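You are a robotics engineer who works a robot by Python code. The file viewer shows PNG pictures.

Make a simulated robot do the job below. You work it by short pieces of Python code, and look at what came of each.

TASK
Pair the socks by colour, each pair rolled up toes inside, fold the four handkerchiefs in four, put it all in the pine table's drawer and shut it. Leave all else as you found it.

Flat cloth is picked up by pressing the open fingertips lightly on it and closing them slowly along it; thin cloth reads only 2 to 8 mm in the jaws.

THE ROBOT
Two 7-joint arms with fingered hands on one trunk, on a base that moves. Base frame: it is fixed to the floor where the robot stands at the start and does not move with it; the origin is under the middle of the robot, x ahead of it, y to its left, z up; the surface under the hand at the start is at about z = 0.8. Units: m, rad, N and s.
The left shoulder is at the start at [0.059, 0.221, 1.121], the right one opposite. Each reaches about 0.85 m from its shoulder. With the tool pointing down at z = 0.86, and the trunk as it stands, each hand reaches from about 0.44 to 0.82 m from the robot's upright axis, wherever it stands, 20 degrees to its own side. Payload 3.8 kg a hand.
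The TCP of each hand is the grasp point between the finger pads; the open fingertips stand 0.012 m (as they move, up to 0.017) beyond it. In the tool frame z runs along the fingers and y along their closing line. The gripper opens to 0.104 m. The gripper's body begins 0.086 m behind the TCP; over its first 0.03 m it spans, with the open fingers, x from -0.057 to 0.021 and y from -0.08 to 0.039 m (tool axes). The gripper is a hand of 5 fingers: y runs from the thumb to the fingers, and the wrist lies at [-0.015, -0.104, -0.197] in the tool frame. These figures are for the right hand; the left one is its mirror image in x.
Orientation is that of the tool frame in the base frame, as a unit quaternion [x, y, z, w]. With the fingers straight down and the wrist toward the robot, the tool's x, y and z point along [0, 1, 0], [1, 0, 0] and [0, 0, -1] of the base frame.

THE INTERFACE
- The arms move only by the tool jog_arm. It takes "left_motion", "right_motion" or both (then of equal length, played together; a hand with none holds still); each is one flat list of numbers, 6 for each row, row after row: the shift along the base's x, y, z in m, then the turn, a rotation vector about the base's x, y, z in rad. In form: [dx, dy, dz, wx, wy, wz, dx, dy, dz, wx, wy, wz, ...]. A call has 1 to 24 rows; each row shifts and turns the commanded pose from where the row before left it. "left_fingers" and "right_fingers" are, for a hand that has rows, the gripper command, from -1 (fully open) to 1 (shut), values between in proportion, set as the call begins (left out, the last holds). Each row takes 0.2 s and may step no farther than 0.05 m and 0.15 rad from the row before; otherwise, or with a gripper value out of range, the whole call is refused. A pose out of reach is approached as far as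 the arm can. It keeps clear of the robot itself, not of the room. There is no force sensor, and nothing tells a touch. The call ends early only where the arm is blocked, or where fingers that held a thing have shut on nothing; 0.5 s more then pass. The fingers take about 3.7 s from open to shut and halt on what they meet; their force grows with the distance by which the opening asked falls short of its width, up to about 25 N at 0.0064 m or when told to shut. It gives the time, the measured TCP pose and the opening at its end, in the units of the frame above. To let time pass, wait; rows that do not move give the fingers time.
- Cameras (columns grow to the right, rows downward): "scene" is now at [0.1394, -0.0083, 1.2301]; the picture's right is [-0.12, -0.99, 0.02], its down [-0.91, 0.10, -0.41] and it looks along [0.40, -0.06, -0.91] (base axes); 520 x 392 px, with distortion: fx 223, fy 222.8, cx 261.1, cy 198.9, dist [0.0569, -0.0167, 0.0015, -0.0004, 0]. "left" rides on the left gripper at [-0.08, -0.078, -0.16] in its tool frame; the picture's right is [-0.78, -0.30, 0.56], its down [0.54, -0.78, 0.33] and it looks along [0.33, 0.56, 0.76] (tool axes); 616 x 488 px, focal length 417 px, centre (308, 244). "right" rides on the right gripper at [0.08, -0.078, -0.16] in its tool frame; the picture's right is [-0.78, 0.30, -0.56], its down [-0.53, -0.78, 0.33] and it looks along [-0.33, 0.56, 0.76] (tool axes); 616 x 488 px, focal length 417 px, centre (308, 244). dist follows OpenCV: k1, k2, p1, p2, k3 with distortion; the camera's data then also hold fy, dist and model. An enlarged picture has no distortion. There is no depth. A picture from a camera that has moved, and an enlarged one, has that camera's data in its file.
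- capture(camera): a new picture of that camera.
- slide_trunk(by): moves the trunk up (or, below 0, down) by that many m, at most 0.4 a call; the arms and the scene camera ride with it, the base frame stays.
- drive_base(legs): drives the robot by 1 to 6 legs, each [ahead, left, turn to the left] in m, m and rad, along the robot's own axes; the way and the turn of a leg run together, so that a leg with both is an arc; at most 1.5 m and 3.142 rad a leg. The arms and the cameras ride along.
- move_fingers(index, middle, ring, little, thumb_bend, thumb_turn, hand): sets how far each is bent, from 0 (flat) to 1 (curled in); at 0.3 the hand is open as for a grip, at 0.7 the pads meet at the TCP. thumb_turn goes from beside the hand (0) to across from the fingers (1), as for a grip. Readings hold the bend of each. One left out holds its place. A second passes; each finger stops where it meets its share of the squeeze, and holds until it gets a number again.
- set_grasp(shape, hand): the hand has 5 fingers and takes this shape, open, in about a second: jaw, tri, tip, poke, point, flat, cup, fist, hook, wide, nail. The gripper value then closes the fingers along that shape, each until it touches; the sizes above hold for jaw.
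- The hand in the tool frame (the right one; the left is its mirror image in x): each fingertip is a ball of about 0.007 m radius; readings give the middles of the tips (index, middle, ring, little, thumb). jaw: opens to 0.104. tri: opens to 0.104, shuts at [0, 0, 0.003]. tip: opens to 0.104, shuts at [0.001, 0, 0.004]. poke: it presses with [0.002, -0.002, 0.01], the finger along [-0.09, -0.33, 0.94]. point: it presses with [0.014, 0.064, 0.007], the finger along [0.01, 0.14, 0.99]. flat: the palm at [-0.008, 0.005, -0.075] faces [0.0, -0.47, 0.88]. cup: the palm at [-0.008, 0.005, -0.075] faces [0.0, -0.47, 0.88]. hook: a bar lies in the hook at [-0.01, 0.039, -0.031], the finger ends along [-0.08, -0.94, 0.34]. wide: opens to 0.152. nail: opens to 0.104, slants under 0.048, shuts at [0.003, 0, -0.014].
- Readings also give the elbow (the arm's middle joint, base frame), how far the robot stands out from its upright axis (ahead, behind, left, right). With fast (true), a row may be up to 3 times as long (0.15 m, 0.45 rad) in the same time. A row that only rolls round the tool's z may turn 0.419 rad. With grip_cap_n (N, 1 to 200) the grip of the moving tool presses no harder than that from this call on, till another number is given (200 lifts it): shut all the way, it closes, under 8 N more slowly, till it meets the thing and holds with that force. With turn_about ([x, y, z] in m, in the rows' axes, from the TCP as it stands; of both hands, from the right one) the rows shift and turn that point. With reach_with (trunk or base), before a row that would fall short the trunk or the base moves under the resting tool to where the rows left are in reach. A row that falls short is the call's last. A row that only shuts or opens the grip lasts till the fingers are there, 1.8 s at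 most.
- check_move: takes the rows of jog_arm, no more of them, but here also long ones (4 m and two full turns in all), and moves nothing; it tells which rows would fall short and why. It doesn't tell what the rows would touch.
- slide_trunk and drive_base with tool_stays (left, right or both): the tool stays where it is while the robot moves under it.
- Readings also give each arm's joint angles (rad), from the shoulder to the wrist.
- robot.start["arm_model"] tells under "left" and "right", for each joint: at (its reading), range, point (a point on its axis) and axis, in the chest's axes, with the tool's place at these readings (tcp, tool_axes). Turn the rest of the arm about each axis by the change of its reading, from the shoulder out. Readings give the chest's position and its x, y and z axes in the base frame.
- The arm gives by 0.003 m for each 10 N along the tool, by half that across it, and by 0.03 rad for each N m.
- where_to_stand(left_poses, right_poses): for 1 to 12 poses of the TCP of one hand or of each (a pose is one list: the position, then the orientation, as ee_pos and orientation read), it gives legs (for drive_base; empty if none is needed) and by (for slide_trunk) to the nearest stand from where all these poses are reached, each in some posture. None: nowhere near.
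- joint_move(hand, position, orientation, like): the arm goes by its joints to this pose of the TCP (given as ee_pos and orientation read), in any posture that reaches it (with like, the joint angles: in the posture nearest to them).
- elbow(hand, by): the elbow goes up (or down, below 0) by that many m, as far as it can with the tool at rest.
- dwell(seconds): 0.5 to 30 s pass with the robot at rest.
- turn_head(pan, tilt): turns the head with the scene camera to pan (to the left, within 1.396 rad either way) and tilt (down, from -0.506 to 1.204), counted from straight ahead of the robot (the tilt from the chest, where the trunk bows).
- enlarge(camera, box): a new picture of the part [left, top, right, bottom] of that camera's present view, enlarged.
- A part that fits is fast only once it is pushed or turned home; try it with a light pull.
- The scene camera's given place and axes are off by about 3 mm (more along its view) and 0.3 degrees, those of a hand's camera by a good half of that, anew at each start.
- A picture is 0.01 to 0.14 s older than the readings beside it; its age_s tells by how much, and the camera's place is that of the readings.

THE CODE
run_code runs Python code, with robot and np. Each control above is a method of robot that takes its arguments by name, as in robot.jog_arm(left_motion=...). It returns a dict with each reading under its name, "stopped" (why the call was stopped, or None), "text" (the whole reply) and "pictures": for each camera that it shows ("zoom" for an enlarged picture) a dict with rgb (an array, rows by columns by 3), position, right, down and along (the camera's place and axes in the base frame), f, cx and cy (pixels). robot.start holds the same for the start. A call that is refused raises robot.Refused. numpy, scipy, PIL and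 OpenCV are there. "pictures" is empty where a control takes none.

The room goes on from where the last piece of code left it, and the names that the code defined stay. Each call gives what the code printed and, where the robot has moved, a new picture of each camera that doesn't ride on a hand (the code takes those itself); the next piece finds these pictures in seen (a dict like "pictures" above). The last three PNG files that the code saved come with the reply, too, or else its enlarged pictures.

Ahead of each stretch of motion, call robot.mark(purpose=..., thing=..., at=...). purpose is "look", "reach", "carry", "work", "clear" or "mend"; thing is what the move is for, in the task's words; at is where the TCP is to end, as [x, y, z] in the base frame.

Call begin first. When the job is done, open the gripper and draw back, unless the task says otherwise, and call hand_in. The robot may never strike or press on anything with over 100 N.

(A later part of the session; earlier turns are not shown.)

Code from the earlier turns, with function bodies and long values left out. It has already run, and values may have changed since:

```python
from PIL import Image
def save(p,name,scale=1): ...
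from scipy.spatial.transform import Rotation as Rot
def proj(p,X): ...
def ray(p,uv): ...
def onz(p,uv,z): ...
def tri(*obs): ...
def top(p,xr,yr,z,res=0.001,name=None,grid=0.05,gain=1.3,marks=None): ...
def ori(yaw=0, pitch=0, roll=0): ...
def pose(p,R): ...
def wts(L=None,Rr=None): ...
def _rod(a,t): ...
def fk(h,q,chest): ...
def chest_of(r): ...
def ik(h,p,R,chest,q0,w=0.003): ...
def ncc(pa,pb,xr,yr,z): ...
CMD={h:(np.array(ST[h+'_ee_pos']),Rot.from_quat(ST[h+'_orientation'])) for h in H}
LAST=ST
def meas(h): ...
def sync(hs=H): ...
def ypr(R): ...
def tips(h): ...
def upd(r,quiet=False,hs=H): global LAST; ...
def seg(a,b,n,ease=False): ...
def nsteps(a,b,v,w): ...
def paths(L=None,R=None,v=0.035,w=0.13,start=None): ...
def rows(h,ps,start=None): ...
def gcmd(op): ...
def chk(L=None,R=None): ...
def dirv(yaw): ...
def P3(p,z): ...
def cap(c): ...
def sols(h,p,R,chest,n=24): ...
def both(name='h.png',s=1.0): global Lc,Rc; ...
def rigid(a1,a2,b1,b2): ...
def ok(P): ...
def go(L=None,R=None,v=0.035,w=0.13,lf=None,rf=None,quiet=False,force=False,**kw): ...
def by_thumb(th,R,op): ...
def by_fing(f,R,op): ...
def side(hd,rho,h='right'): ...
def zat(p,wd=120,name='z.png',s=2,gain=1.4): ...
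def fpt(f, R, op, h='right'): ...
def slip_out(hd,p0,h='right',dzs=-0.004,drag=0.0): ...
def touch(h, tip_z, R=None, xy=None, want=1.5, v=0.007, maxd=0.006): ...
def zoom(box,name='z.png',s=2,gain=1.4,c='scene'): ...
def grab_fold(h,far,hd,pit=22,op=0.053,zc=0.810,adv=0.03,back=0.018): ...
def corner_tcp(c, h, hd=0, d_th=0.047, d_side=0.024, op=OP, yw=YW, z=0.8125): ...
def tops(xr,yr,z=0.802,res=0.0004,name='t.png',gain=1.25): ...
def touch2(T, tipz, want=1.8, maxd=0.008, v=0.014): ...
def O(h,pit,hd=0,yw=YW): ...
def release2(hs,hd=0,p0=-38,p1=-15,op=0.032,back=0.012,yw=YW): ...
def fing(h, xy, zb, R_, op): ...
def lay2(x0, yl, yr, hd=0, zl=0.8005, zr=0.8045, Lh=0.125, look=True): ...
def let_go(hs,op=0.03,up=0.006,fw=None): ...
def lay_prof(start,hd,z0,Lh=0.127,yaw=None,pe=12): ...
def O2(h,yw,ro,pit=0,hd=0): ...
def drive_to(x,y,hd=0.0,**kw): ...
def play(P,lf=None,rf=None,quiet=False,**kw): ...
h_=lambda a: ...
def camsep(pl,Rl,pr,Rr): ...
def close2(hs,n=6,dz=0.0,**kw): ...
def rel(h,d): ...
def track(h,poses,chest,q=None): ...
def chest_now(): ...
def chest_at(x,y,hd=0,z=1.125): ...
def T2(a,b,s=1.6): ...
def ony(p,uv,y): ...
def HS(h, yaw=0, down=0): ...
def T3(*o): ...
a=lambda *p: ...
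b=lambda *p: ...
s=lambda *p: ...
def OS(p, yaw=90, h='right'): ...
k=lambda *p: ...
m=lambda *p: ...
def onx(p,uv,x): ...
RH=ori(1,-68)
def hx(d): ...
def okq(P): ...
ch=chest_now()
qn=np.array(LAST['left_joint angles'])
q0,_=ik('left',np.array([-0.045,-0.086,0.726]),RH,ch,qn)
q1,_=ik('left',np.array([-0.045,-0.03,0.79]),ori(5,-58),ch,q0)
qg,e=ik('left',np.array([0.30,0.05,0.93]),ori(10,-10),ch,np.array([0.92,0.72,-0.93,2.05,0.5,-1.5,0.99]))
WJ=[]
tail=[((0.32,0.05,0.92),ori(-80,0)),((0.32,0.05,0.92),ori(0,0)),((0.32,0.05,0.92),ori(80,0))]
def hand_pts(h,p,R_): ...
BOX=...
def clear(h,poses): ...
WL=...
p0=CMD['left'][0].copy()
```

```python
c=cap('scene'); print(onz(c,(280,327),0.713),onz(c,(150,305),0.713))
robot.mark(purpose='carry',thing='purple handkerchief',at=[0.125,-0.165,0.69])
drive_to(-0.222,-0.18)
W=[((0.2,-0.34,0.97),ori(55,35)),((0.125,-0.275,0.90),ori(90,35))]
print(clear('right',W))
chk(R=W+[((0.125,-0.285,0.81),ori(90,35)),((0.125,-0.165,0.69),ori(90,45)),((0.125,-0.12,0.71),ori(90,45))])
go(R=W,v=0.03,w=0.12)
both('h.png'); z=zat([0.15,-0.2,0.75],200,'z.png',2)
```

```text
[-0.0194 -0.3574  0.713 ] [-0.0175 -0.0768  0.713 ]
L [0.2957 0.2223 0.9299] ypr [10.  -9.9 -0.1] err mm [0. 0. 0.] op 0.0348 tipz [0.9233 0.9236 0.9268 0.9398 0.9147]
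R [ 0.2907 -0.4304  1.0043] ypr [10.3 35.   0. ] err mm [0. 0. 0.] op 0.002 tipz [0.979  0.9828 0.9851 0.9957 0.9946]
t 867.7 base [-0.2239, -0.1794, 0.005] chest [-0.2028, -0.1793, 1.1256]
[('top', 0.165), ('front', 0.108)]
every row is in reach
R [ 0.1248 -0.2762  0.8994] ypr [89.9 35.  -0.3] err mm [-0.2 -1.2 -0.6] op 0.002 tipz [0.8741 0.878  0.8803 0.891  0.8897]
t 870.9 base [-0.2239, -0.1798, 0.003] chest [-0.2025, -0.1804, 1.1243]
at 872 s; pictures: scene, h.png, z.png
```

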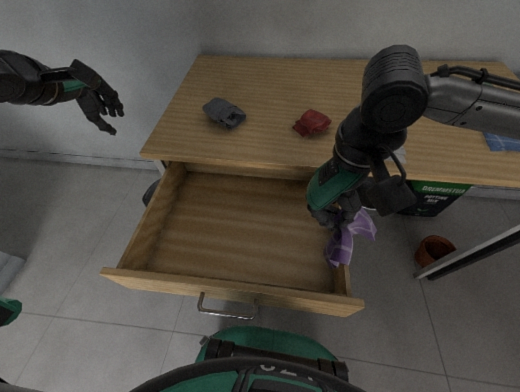

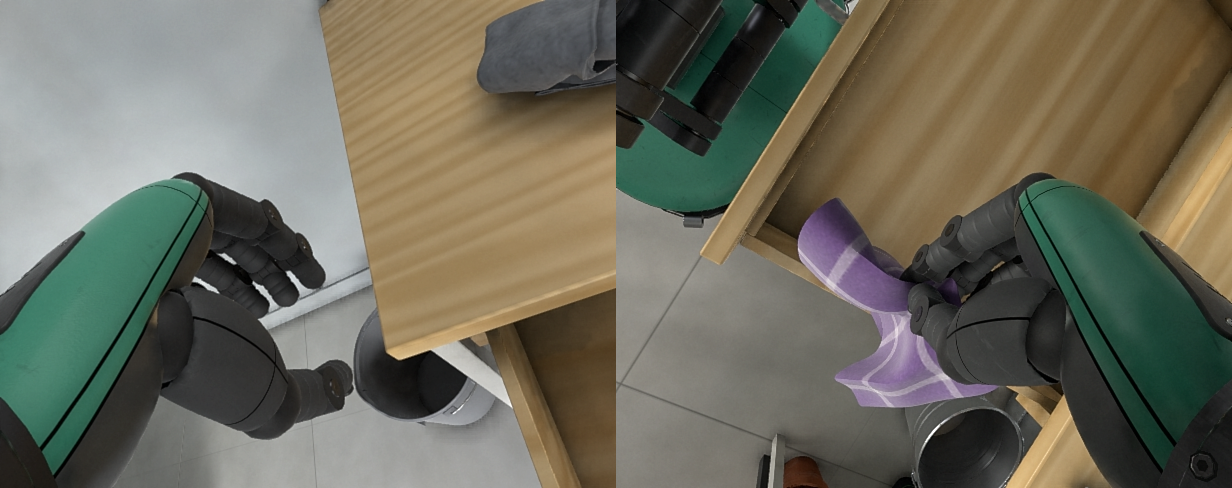

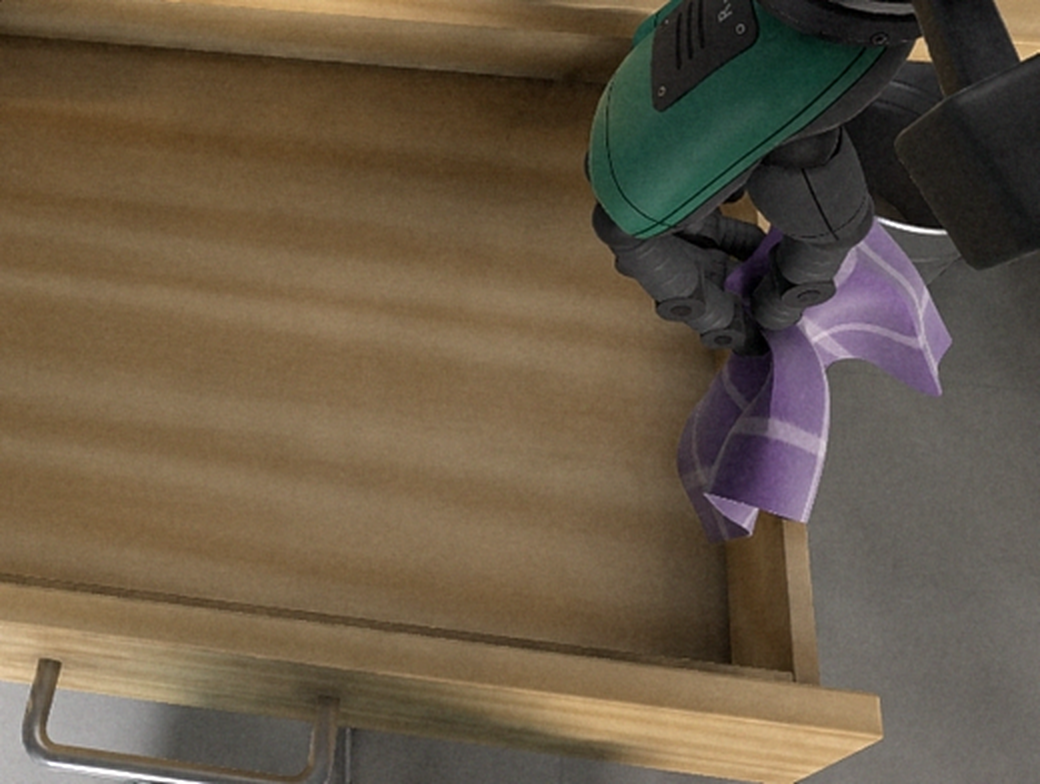

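```python
Z1=z
Z2=zoom([60,110,400,420],'z2.png',1.8,1.3,'right')
print(Z2['rgb'].shape,Z1['rgb'].shape)
Z3=zat([0.2,-0.05,0.7],300,'z3.png',2)
```

```text
(488, 616, 3) (392, 520, 3)
at 872 s; pictures: z2.png, z3.png
```

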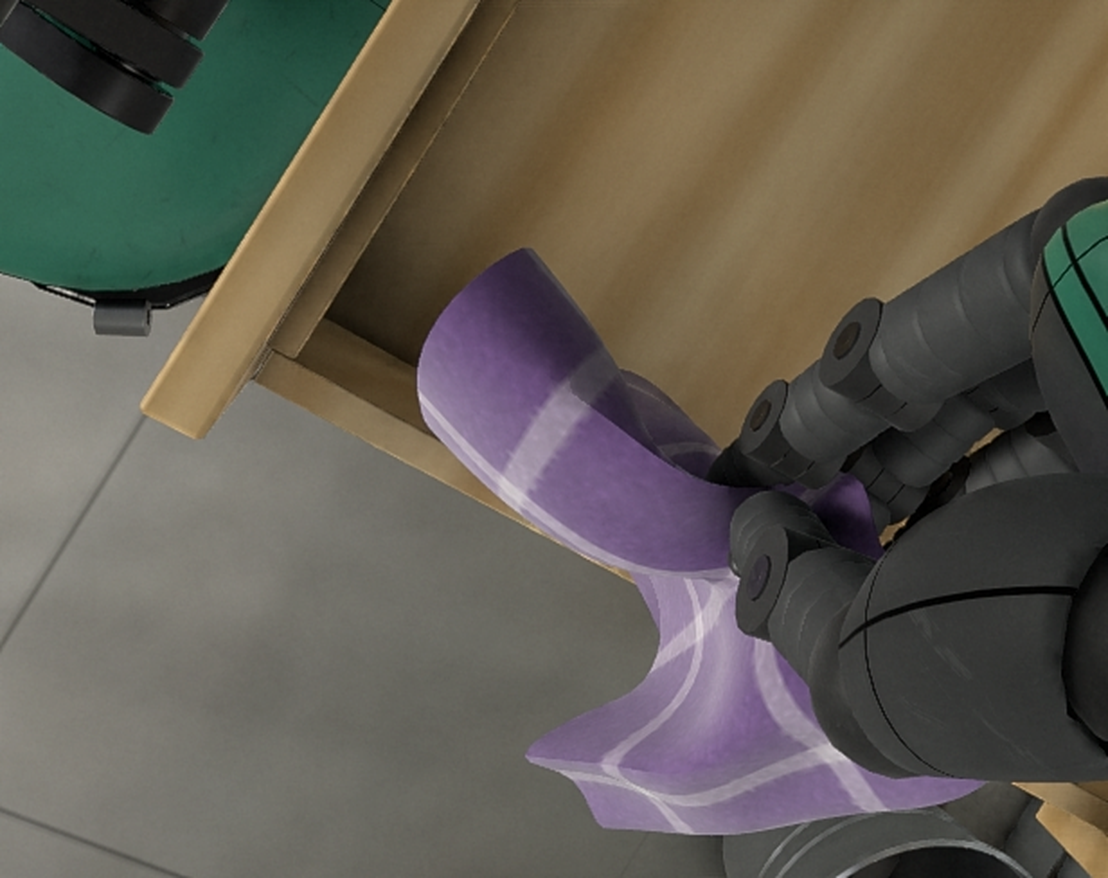

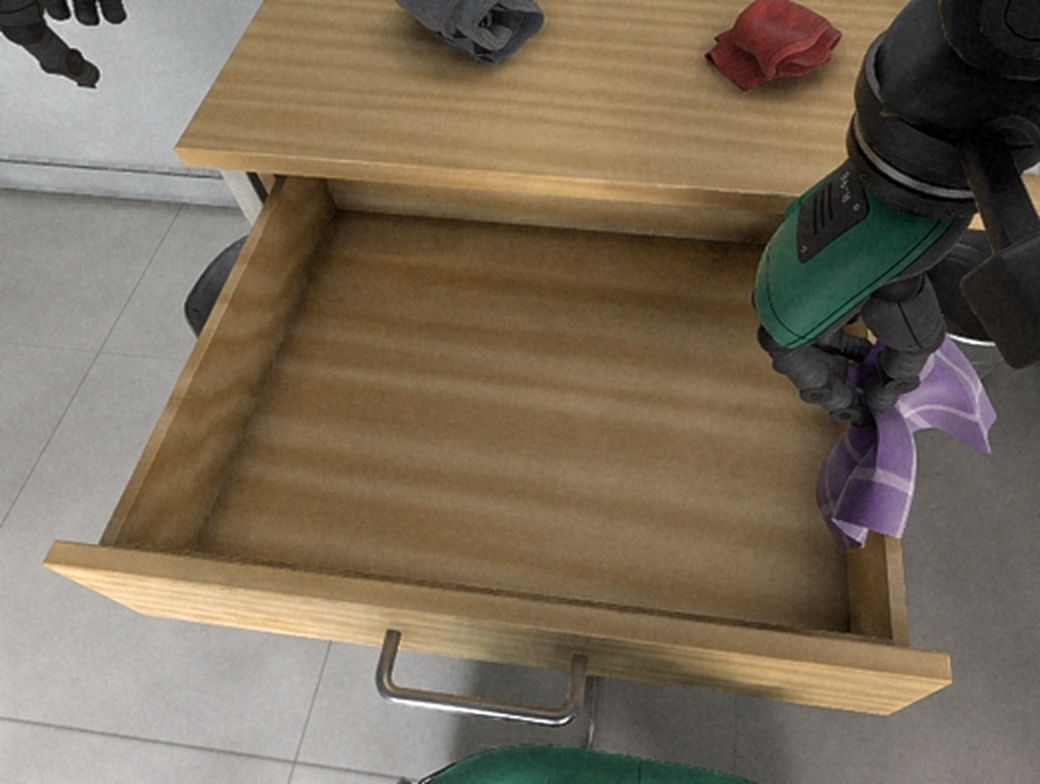

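```python
f18=lambda u,v:(u/1.8,v/1.8); f2=lambda u,v:(u/2,v/2)
print('front panel top outer right',T3((Z2,f18(141,407)),(Z1,f2(880,735))))
print('front panel top inner right',T3((Z2,f18(201,437)),(Z1,f2(879,698))))
print('inner top corner',T3((Z2,f18(296,360)),(Z1,f2(792,673))))
def planeline(c1,uvs1,c2,uvs2):
    n1=np.cross(ray(c1,uvs1[0]),ray(c1,uvs1[1])); n1/=np.linalg.norm(n1)
    out=[]
    for uv in uvs2:
        d=ray(c2,uv); t=(c1['position']-c2['position'])@n1/(d@n1); out.append(c2['position']+t*d)
    return np.round(out,4)
print('floor right line',planeline(Z1,[f2(731,660),f2(725,560)],Z2,[f18(325,318),f18(420,370)]))
print('wall top inner',planeline(Z1,[f2(792,673),f2(783,530)],Z2,[f18(296,360),f18(430,433)]))
print('cloth far tip',T3((Z2,f18(526,756)),(Z1,f2(940,393))))
print('cloth far tip2',T3((Z2,f18(603,828)),(Z1,f2(951,340))))
print('cloth near',T3((Z2,f18(527,248)),(Z1,f2(705,492))))
print('cloth near2',T3((Z2,f18(420,380)),(Z1,f2(808,521))))
for uv in [(335,210),(760,245),(195,550),(850,630),(848,550)]:
    print(uv,onz(Z3,f2(*uv),0.67).round(3),onz(Z3,f2(*uv),0.68).round(3))
for uv in [(115,543),(285,178),(893,640),(886,540)]:
    print(uv,onz(Z3,f2(*uv),0.77).round(3),onz(Z3,f2(*uv),0.76).round(3))
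```

```text
front panel top outer right (array([ 0.0258, -0.3293,  0.7829]), array([0.0007, 0.0007]))
front panel top inner right (array([ 0.0395, -0.3309,  0.7783]), array([0.0016, 0.0016]))
inner top corner (array([ 0.0475, -0.3062,  0.7618]), array([0.0007, 0.0007]))
floor right line [[ 0.0486 -0.3043  0.6819]
 [ 0.0811 -0.3021  0.6864]]
wall top inner [[ 0.0477 -0.3035  0.7734]
 [ 0.0825 -0.3006  0.7823]]
cloth far tip (array([ 0.1187, -0.3287,  0.868 ]), array([0.0012, 0.0012]))
cloth far tip2 (array([ 0.1399, -0.3349,  0.8675]), array([0.0015, 0.0015]))
cloth near (array([ 0.0662, -0.2488,  0.8839]), array([0.0008, 0.0008]))
cloth near2 (array([ 0.0627, -0.2774,  0.8838]), array([0.0015, 0.0015]))
(335, 210) [0.392 0.174 0.67 ] [0.384 0.168 0.68 ]
(760, 245) [ 0.401 -0.235  0.67 ] [ 0.393 -0.234  0.68 ]
(195, 550) [0.059 0.165 0.67 ] [0.057 0.159 0.68 ]
(850, 630) [ 0.072 -0.307  0.67 ] [ 0.069 -0.304  0.68 ]
(848, 550) [ 0.127 -0.307  0.67 ] [ 0.123 -0.304  0.68 ]
(115, 543) [0.033 0.157 0.77 ] [0.036 0.164 0.76 ]
(285, 178) [0.339 0.167 0.77 ] [0.348 0.174 0.76 ]
(893, 640) [ 0.045 -0.306  0.77 ] [ 0.047 -0.309  0.76 ]
(886, 540) [ 0.101 -0.305  0.77 ] [ 0.105 -0.308  0.76 ]
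at 872 s; pictures: none, as the robot has not moved
```

```python
FZ=0.68
BOX['front']=((0.022,-0.335,0.655),(0.048,0.197,0.782)); BOX['rwall']=((0.04,-0.32,0.655),(0.4,-0.304,0.77)); BOX['lwall']=((0.04,0.16,0.655),(0.4,0.178,0.77))
robot.mark(purpose='carry',thing='purple handkerchief',at=[0.13,-0.125,0.712])
W=[((0.13,-0.24,0.88),ori(90,35)),((0.13,-0.243,0.812),ori(90,35)),((0.13,-0.225,0.792),ori(90,36)),((0.13,-0.19,0.772),ori(90,39)),((0.13,-0.155,0.742),ori(90,42))]
print(clear('right',W))
go(R=W,v=[0.02,0.025,0.014,0.014,0.014])
Rc=cap('right'); Image.fromarray(np.clip(Rc['rgb']*1.4,0,255).astype('uint8')).resize((924,732)).save('h.png'); z=zat([0.13,-0.2,0.70],130,'z.png',2,1.6)
```

```text
[('front', 0.094), ('rwall', 0.06), ('rwall', 0.058), ('front', 0.06), ('front', 0.06)]
R [ 0.1297 -0.1561  0.7413] ypr [90.  41.9  0.2] err mm [-0.3 -1.1 -0.7] op 0.002 tipz [0.7145 0.7185 0.7201 0.7296 0.7304]
t 875.3 base [-0.2239, -0.1798, 0.003] chest [-0.2027, -0.1808, 1.1253]
at 875 s; pictures: scene, h.png, z.png
```

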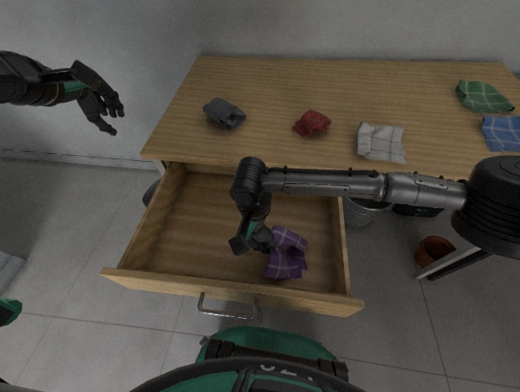

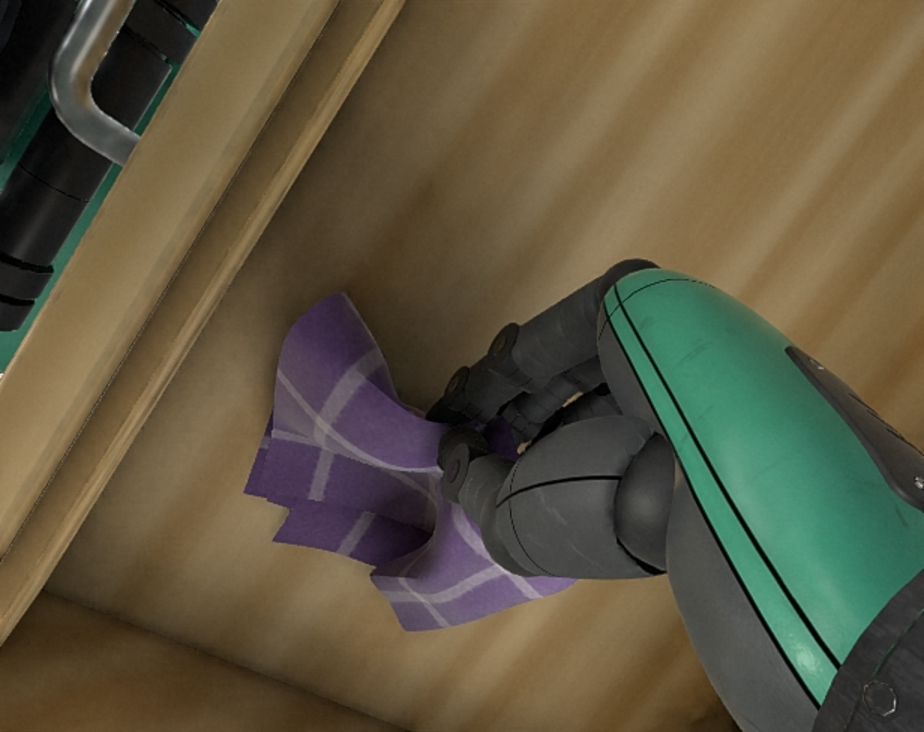

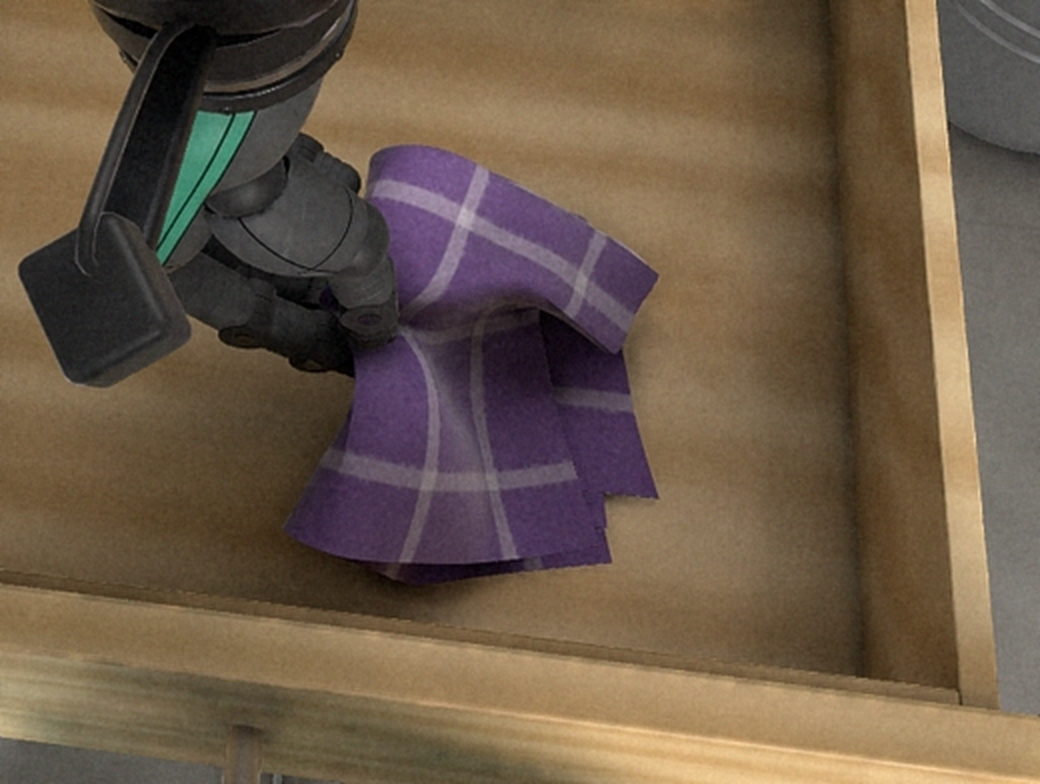

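```python
W=[((0.13,-0.135,0.724),ori(90,44)),((0.13,-0.122,0.713),ori(90,45))]
go(R=W,v=0.01)
Rc=cap('right'); Image.fromarray(np.clip(Rc['rgb']*1.4,0,255).astype('uint8')).resize((924,732)).save('h.png'); z=zat([0.13,-0.17,0.70],120,'z.png',2,1.6)
```

```text
R [ 0.1296 -0.1233  0.7119] ypr [90.1 44.8  0.1] err mm [-0.4 -1.3 -1.1] op 0.002 tipz [0.6846 0.6887 0.69   0.699  0.7005]
t 876.6 base [-0.2239, -0.1798, 0.003] chest [-0.2027, -0.1807, 1.1253]
at 877 s; pictures: scene, h.png, z.png
```

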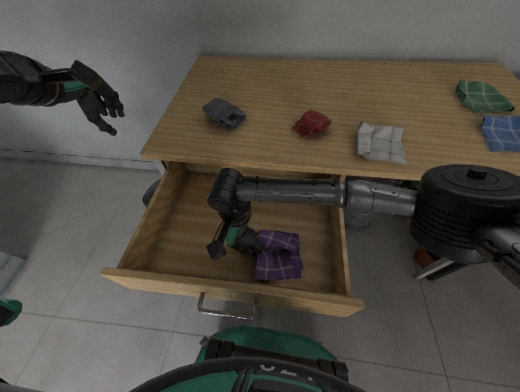

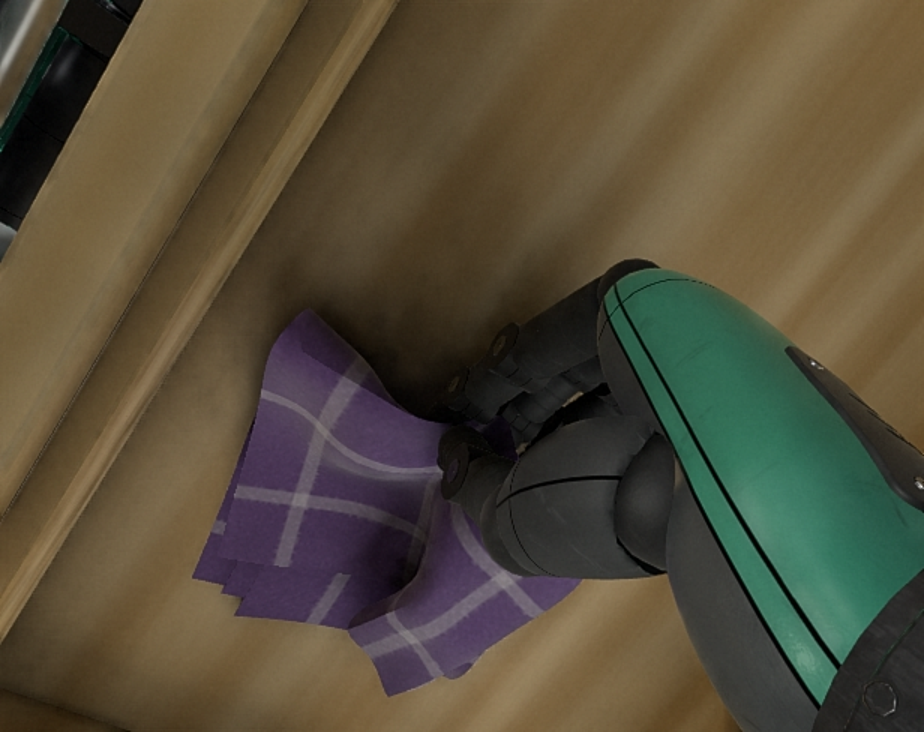

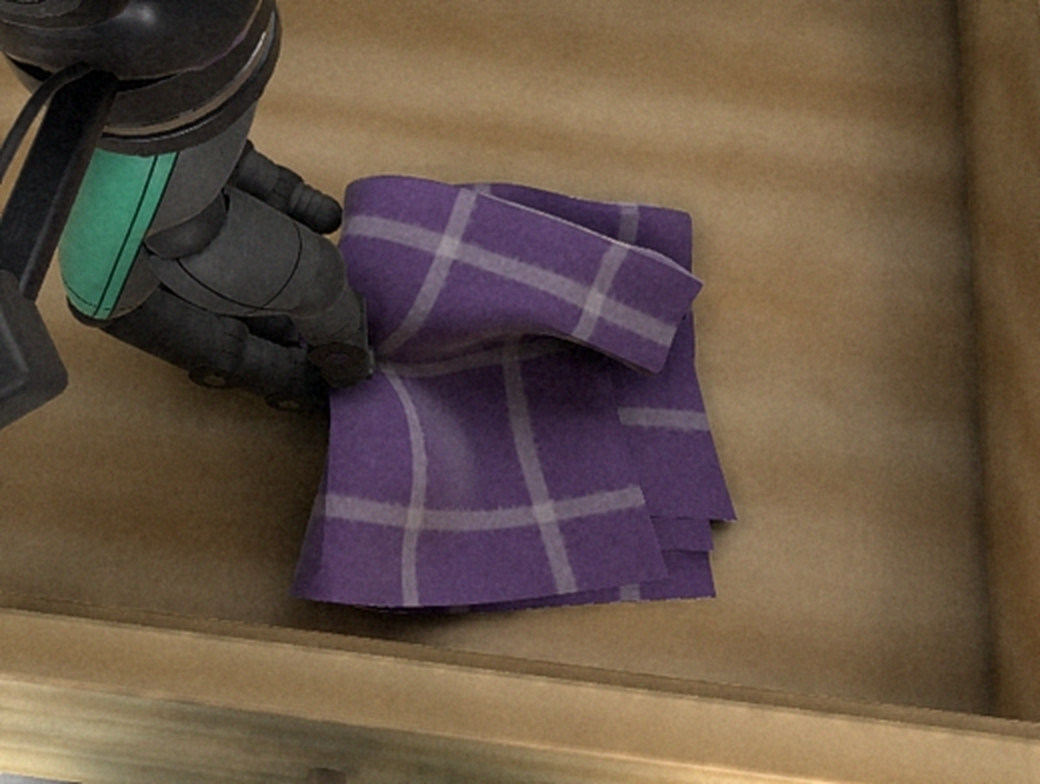

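```python
robot.mark(purpose='clear',thing='purple handkerchief',at=[0.15,-0.10,0.82])
p,R_=CMD['right']
play({'right':[(p+[0,0,0.001*i],R_) for i in (0,1,2,2,2)]},rf=gcmd(0.03),quiet=True)
print(LAST['right_opening'],LAST['right_fingertips'],tips('right')[:,2]-0.007)
go(R=[((0.13,-0.095,0.72),ori(90,43)),((0.135,-0.085,0.75),ori(90,38)),((0.16,-0.09,0.82),ori(85,25))],v=[0.012,0.02,0.03])
Rc=cap('right'); Image.fromarray(np.clip(Rc['rgb']*1.4,0,255).astype('uint8')).resize((924,732)).save('h.png'); z=zat([0.13,-0.17,0.70],120,'z.png',2,1.6)
```

```text
0.0307 [[0.0063, 0.0218, 0.0042], [-0.0109, 0.0222, 0.0041], [-0.0272, 0.0218, 0.002], [-0.0433, 0.0247, -0.013], [0.0004, -0.0226, 0.0039]] [0.6886 0.6884 0.6901 0.6987 0.72  ]
R [ 0.1589 -0.0921  0.8199] ypr [84.9 25.  -0.1] err mm [-1.1 -2.1 -0.1] op 0.0307 tipz [0.7999 0.7998 0.8019 0.8143 0.8189]
t 880.5 base [-0.2239, -0.1798, 0.003] chest [-0.2027, -0.1811, 1.1253]
at 880 s; pictures: scene, h.png, z.png
```

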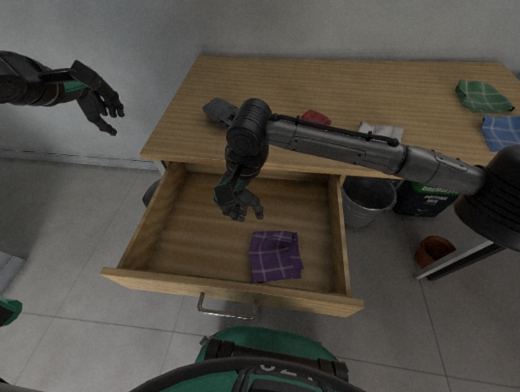

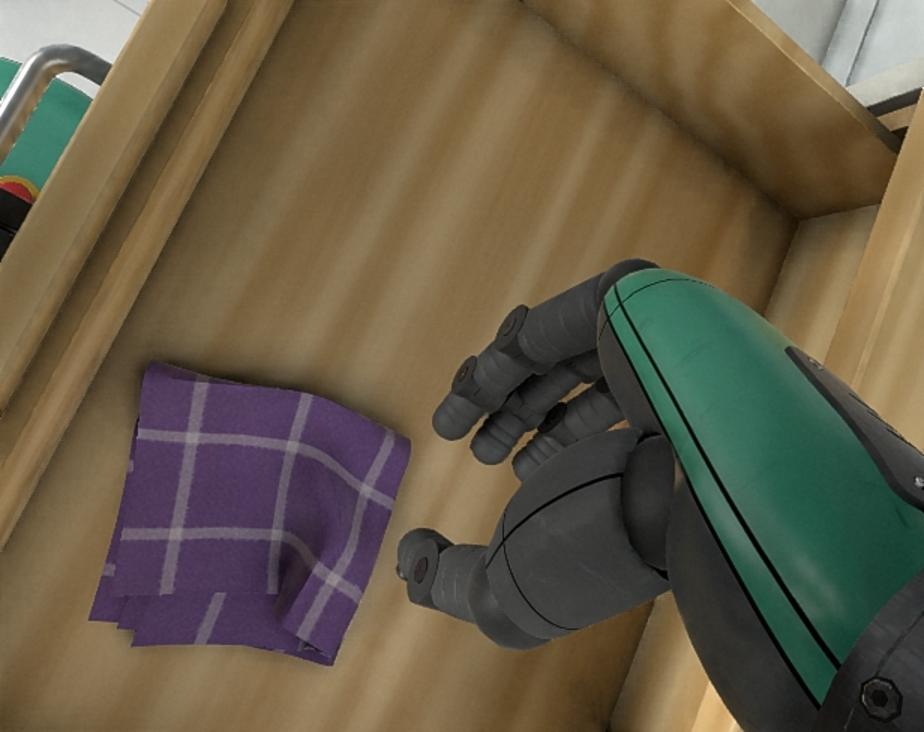

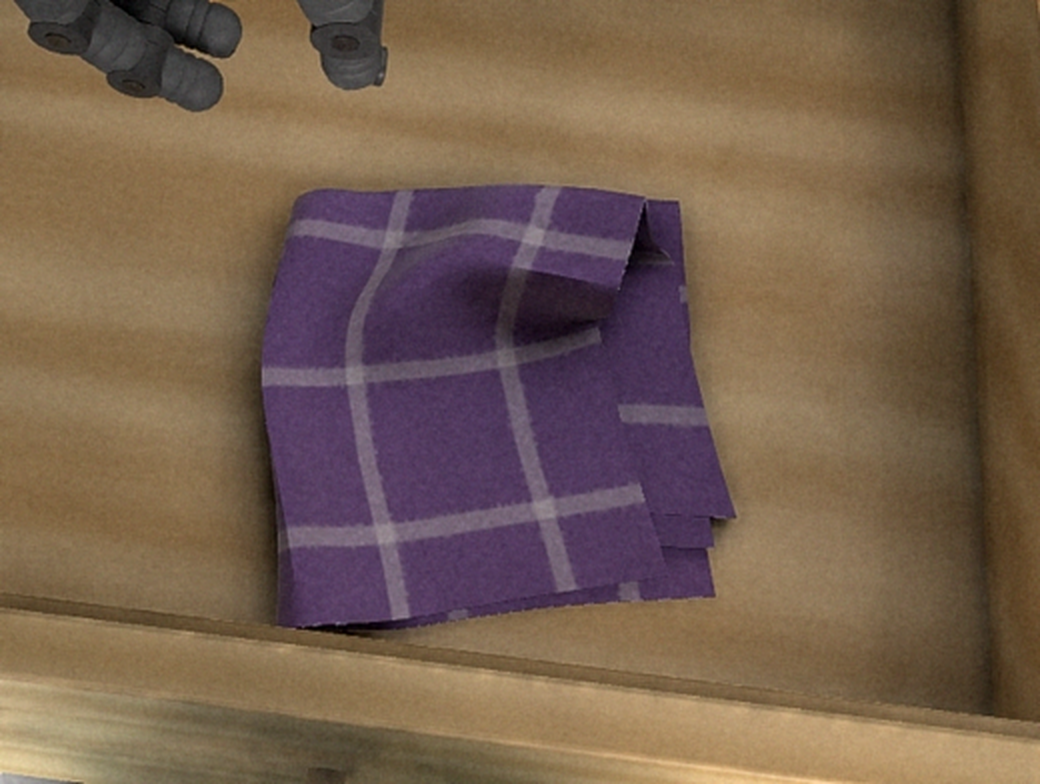

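```python
Z1=z; Z2=zoom([40,220,320,460],'z2.png',1.8,1.7,'right')
top(Z1,(0.03,0.25),(-0.31,-0.05),0.683,0.0003,'t.png',gain=1.7)
```

```text
at 880 s; pictures: z2.png, t.png
```

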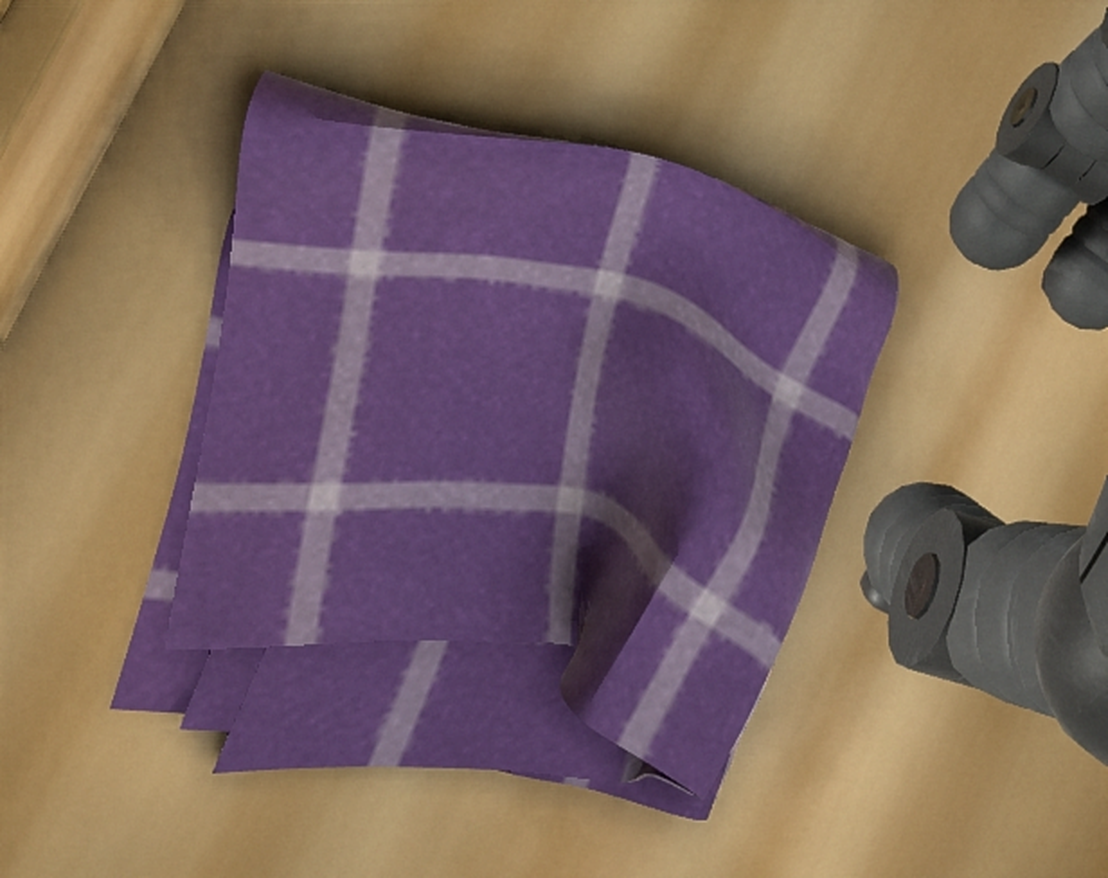

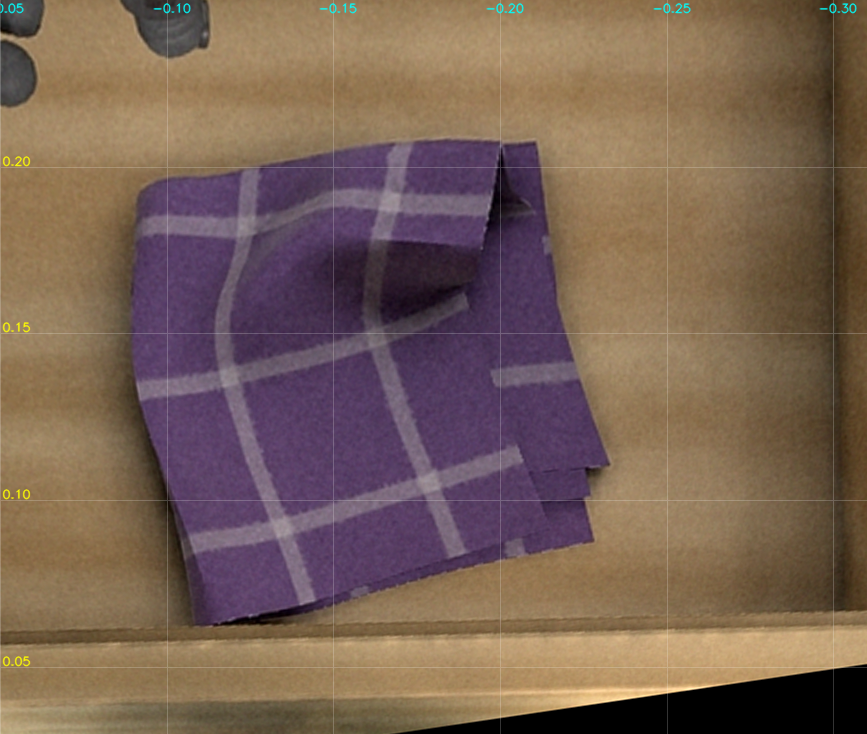

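```python
for nm,u2,u1 in [('bottom corner',(111,708),(716,596)),('2nd corner',(215,772),(735,518)),('top corner',(168,648),(668,575)),('far right bottom',(706,820),(680,202)),('cross A',(366,262),(385,533)),('cross B',(325,496),(545,512)),('cross C',(607,285),(353,374)),('cross D',(571,500),(505,353)),('cross E',(788,392),(393,240)),('cross F',(707,607),(535,238)),('stripe end',(632,748),(630,250)),('fold end',(695,795),(645,197)),('near-left',(264,72),(282,626))]:
    print(nm,T3((Z2,f18(*u2)),(Z1,f2(*u1))))
```

```text
bottom corner (array([ 0.0947, -0.2305,  0.653 ]), array([0.002, 0.002]))
2nd corner (array([ 0.1178, -0.235 ,  0.6553]), array([0.0017, 0.0017]))
top corner (array([ 0.0985, -0.2162,  0.6538]), array([0.0019, 0.0019]))
far right bottom (array([ 0.2169, -0.2126,  0.6596]), array([0.0018, 0.0018]))
cross A (array([ 0.0956, -0.1316,  0.6645]), array([0.0026, 0.0026]))
cross B (array([ 0.1112, -0.1782,  0.6557]), array([0.0022, 0.0022]))
cross C (array([ 0.1397, -0.1154,  0.6714]), array([0.0026, 0.0026]))
cross D (array([ 0.1571, -0.1606,  0.6591]), array([0.0029, 0.0029]))
cross E (array([ 0.1892, -0.1208,  0.6616]), array([0.0027, 0.0027]))
cross F (array([ 0.19  , -0.1666,  0.6752]), array([0.0023, 0.0023]))
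stripe end (array([ 0.1869, -0.1962,  0.6815]), array([0.0024, 0.0024]))
fold end (array([ 0.2025, -0.1992,  0.6868]), array([0.0029, 0.0029]))
near-left (array([ 0.0625, -0.1064,  0.6761]), array([0.0033, 0.0033]))
at 880 s; pictures: none, as the robot has not moved
```

```python
Z4=zoom([440,70,616,210],'z2.png',1.5,1.5,'right')
Z5=zat([0.38,0.165,0.68],60,'z.png',1.5,1.8)
```

```text
at 880 s; pictures: z2.png, z.png
```

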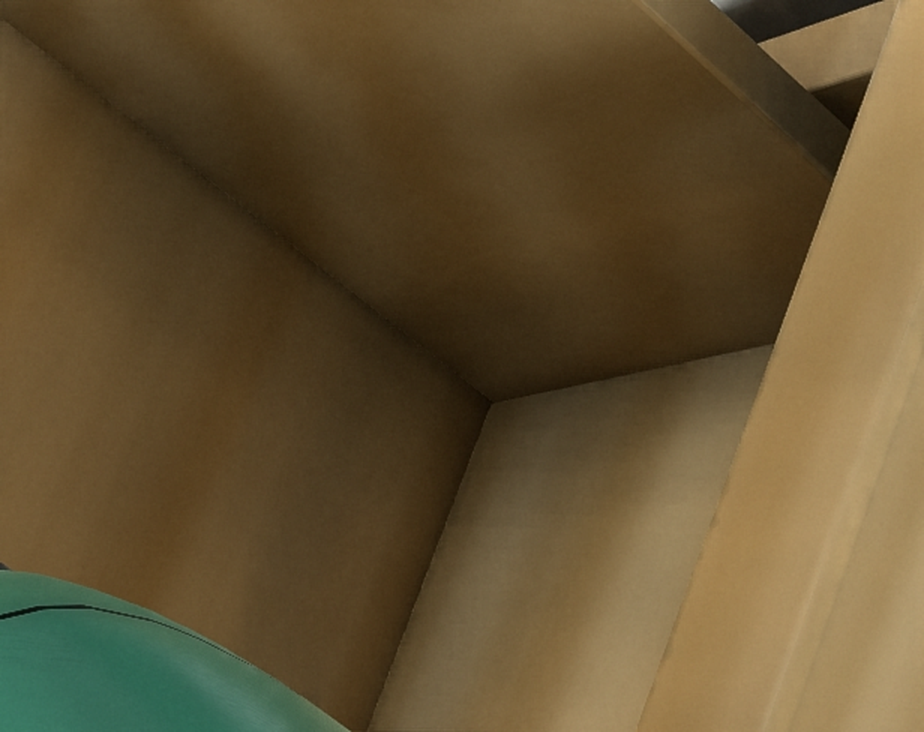

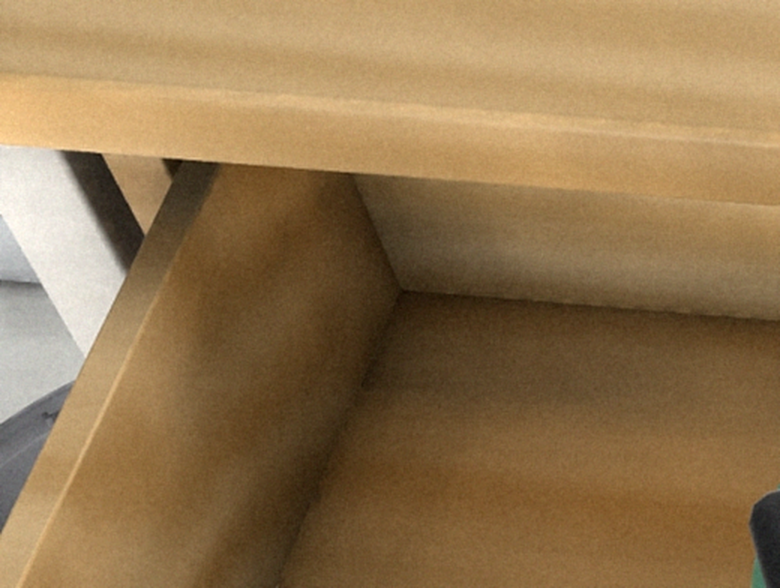

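```python
f15=lambda u,v:(u/1.5,v/1.5)
print(T3((Z4,f15(492,403)),(Z5,f15(401,291))), T3((c,(139,168.5)),(Z5,f15(401,291))))
# wall inner top edge and floor line lie in one upright plane: scene camera alone, top at 0.765/0.77
for zt in (0.76,0.765,0.77):
    A=onz(Z5,f15(217,165),zt);B=onz(Z5,f15(25,560),zt)
    n=np.cross(B-A,[0,0,1]); d=ray(Z5,f15(401,291)); t=(A-Z5['position'])@n/(d@n); X=Z5['position']+t*d
    A2=onz(Z4,f15(635,0),zt);B2=onz(Z4,f15(830,175),zt)
    n=np.cross(B2-A2,[0,0,1]); d=ray(Z4,f15(492,403)); t=(A2-Z4['position'])@n/(d@n); X2=Z4['position']+t*d
    print(zt,A.round(3),X.round(4),A2.round(3),X2.round(4))
```

```text
(array([0.3657, 0.1564, 0.6976]), array([0.0042, 0.0042])) (array([0.3972, 0.1763, 0.6608]), array([0.0023, 0.0023]))
0.76 [0.351 0.173 0.76 ] [0.3953 0.1738 0.6668] [0.298 0.176 0.76 ] [0.3886 0.1811 0.6681]
0.765 [0.346 0.169 0.765] [0.3905 0.1702 0.6727] [0.293 0.171 0.765] [0.3821 0.1754 0.675 ]
0.77 [0.342 0.166 0.77 ] [0.3856 0.1666 0.6787] [0.289 0.165 0.77 ] [0.3755 0.1698 0.682 ]
at 880 s; pictures: none, as the robot has not moved
```

```python
robot.mark(purpose='work',thing='purple handkerchief',at=[0.225,-0.2,0.70])
R_=ori(90,20); q=fpt([0.115,-0.18,0.7],R_,0.03)
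go(R=[(P3(q,0.74),R_)],quiet=True)
touch2({'right':(q[:2],R_)},{'right':0.68},want=1.4,maxd=0.018)
Rc=cap('right'); Image.fromarray(np.clip(Rc['rgb']*1.4,0,255).astype('uint8')).resize((924,732)).save('h.png')
```

```text
right give 1.1 cmd z 0.6824 tipz [0.6656 0.6651 0.6671 0.6802 0.6805]
at 888 s; pictures: scene, h.png
```

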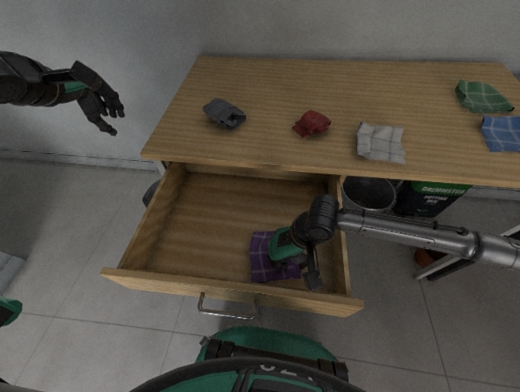

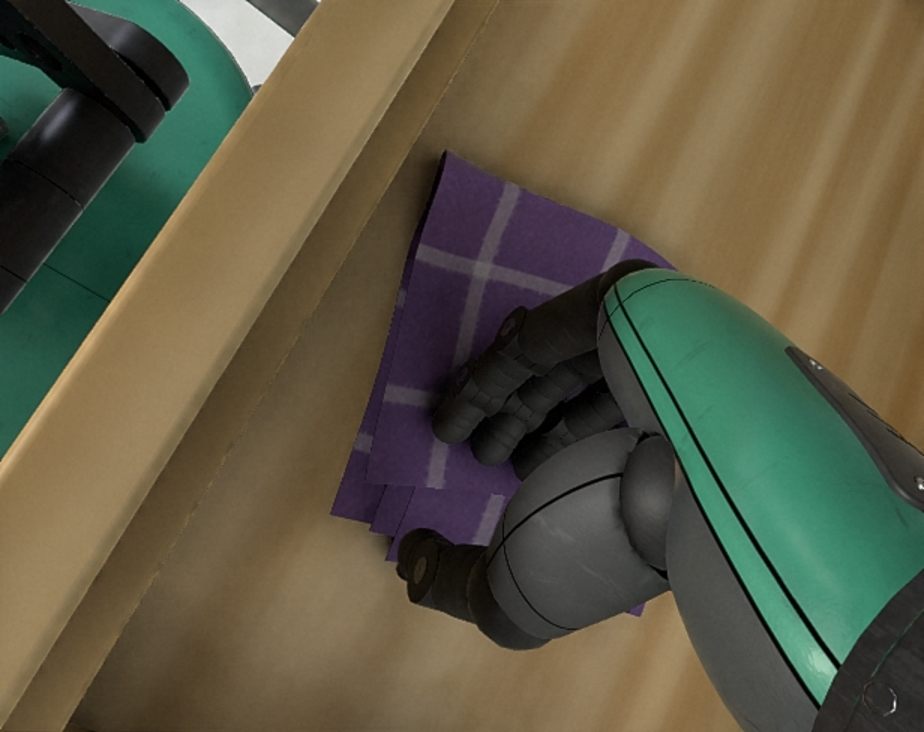

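```python
FZ=0.665
p,R_=CMD['right']
W=[(p+[0.008,0,0.009],R_),(p+[0.06,-0.002,0.0085],R_),(p+[0.125,-0.002,0.0085],R_),(p+[0.14,-0.005,0.04],R_),((0.25,-0.225,0.84),ori(70,15))]
print(clear('right',W))
go(R=W,v=[0.012,0.016,0.016,0.025,0.035])
Rc=cap('right'); Image.fromarray(np.clip(Rc['rgb']*1.4,0,255).astype('uint8')).resize((924,732)).save('h.png'); z=zat([0.14,-0.17,0.68],120,'z.png',2,1.6)
```

```text
[('front', 0.05), ('rwall', 0.064), ('top', 0.043), ('top', 0.031), ('top', 0.033)]
R [ 0.2499 -0.2266  0.8393] ypr [69.9 14.8  0.1] err mm [-0.1 -1.6 -0.7] op 0.031 tipz [0.8232 0.8226 0.8248 0.8385 0.8343]
t 891.5 base [-0.2239, -0.1798, 0.003] chest [-0.2031, -0.1807, 1.1261]
at 891 s; pictures: scene, h.png, z.png
```

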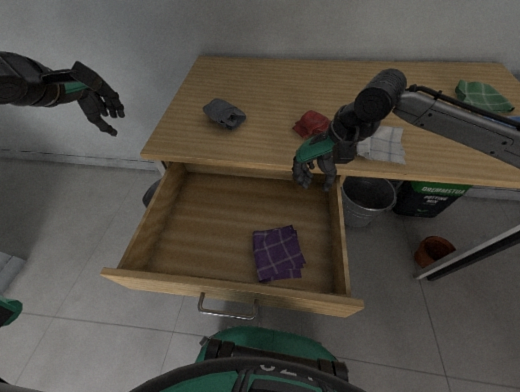

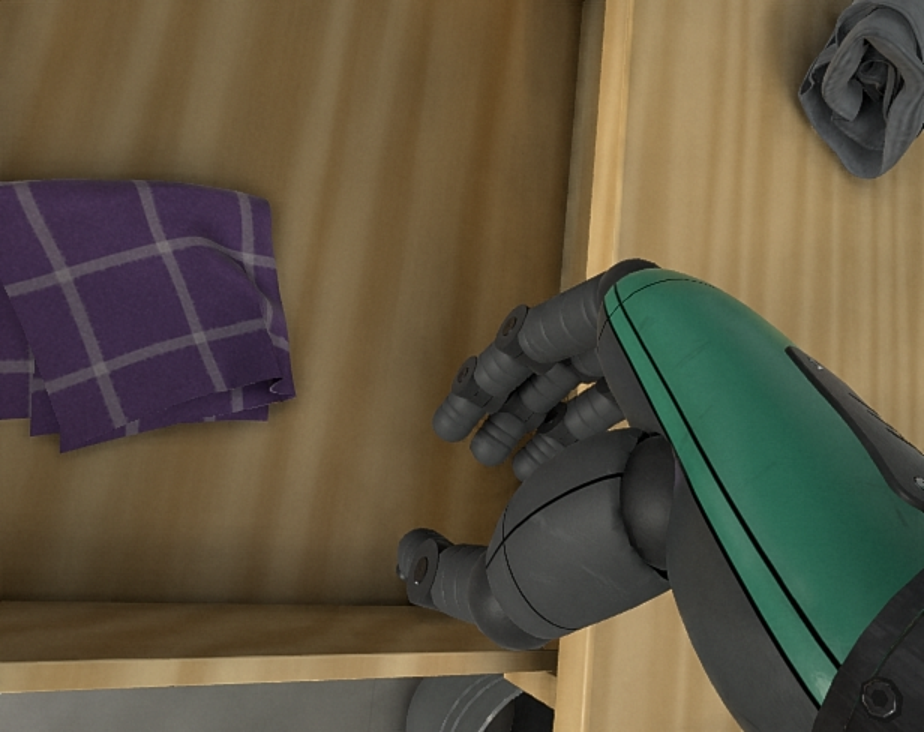

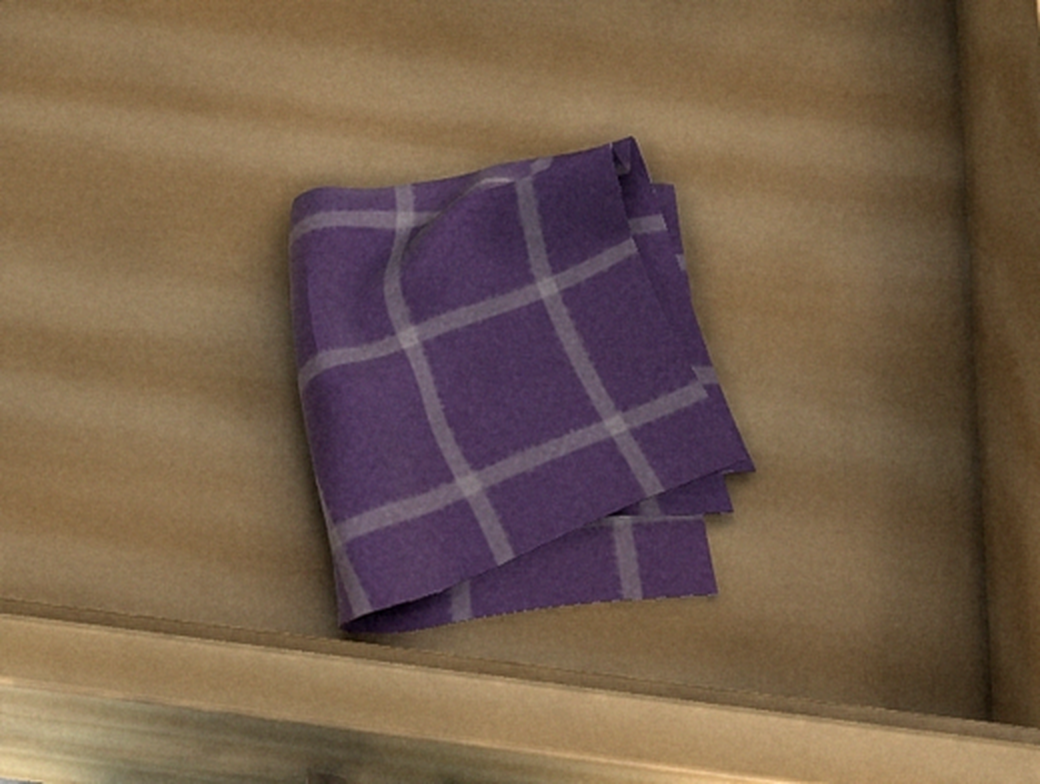

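```python
Z1=z; Z2=zoom([0,100,260,320],'z2.png',1.8,1.7,'right')
top(Z1,(0.03,0.27),(-0.31,-0.05),0.668,0.0003,'t.png',gain=1.7)
for uv in [(718,595),(734,512),(755,470),(722,470)]: print(onz(Z1,f2(*uv),0.668).round(4))
```

```text
[ 0.094  -0.2306  0.668 ]
[ 0.1186 -0.2341  0.668 ]
[ 0.132  -0.2397  0.668 ]
[ 0.1307 -0.23    0.668 ]
at 891 s; pictures: z2.png, t.png
```

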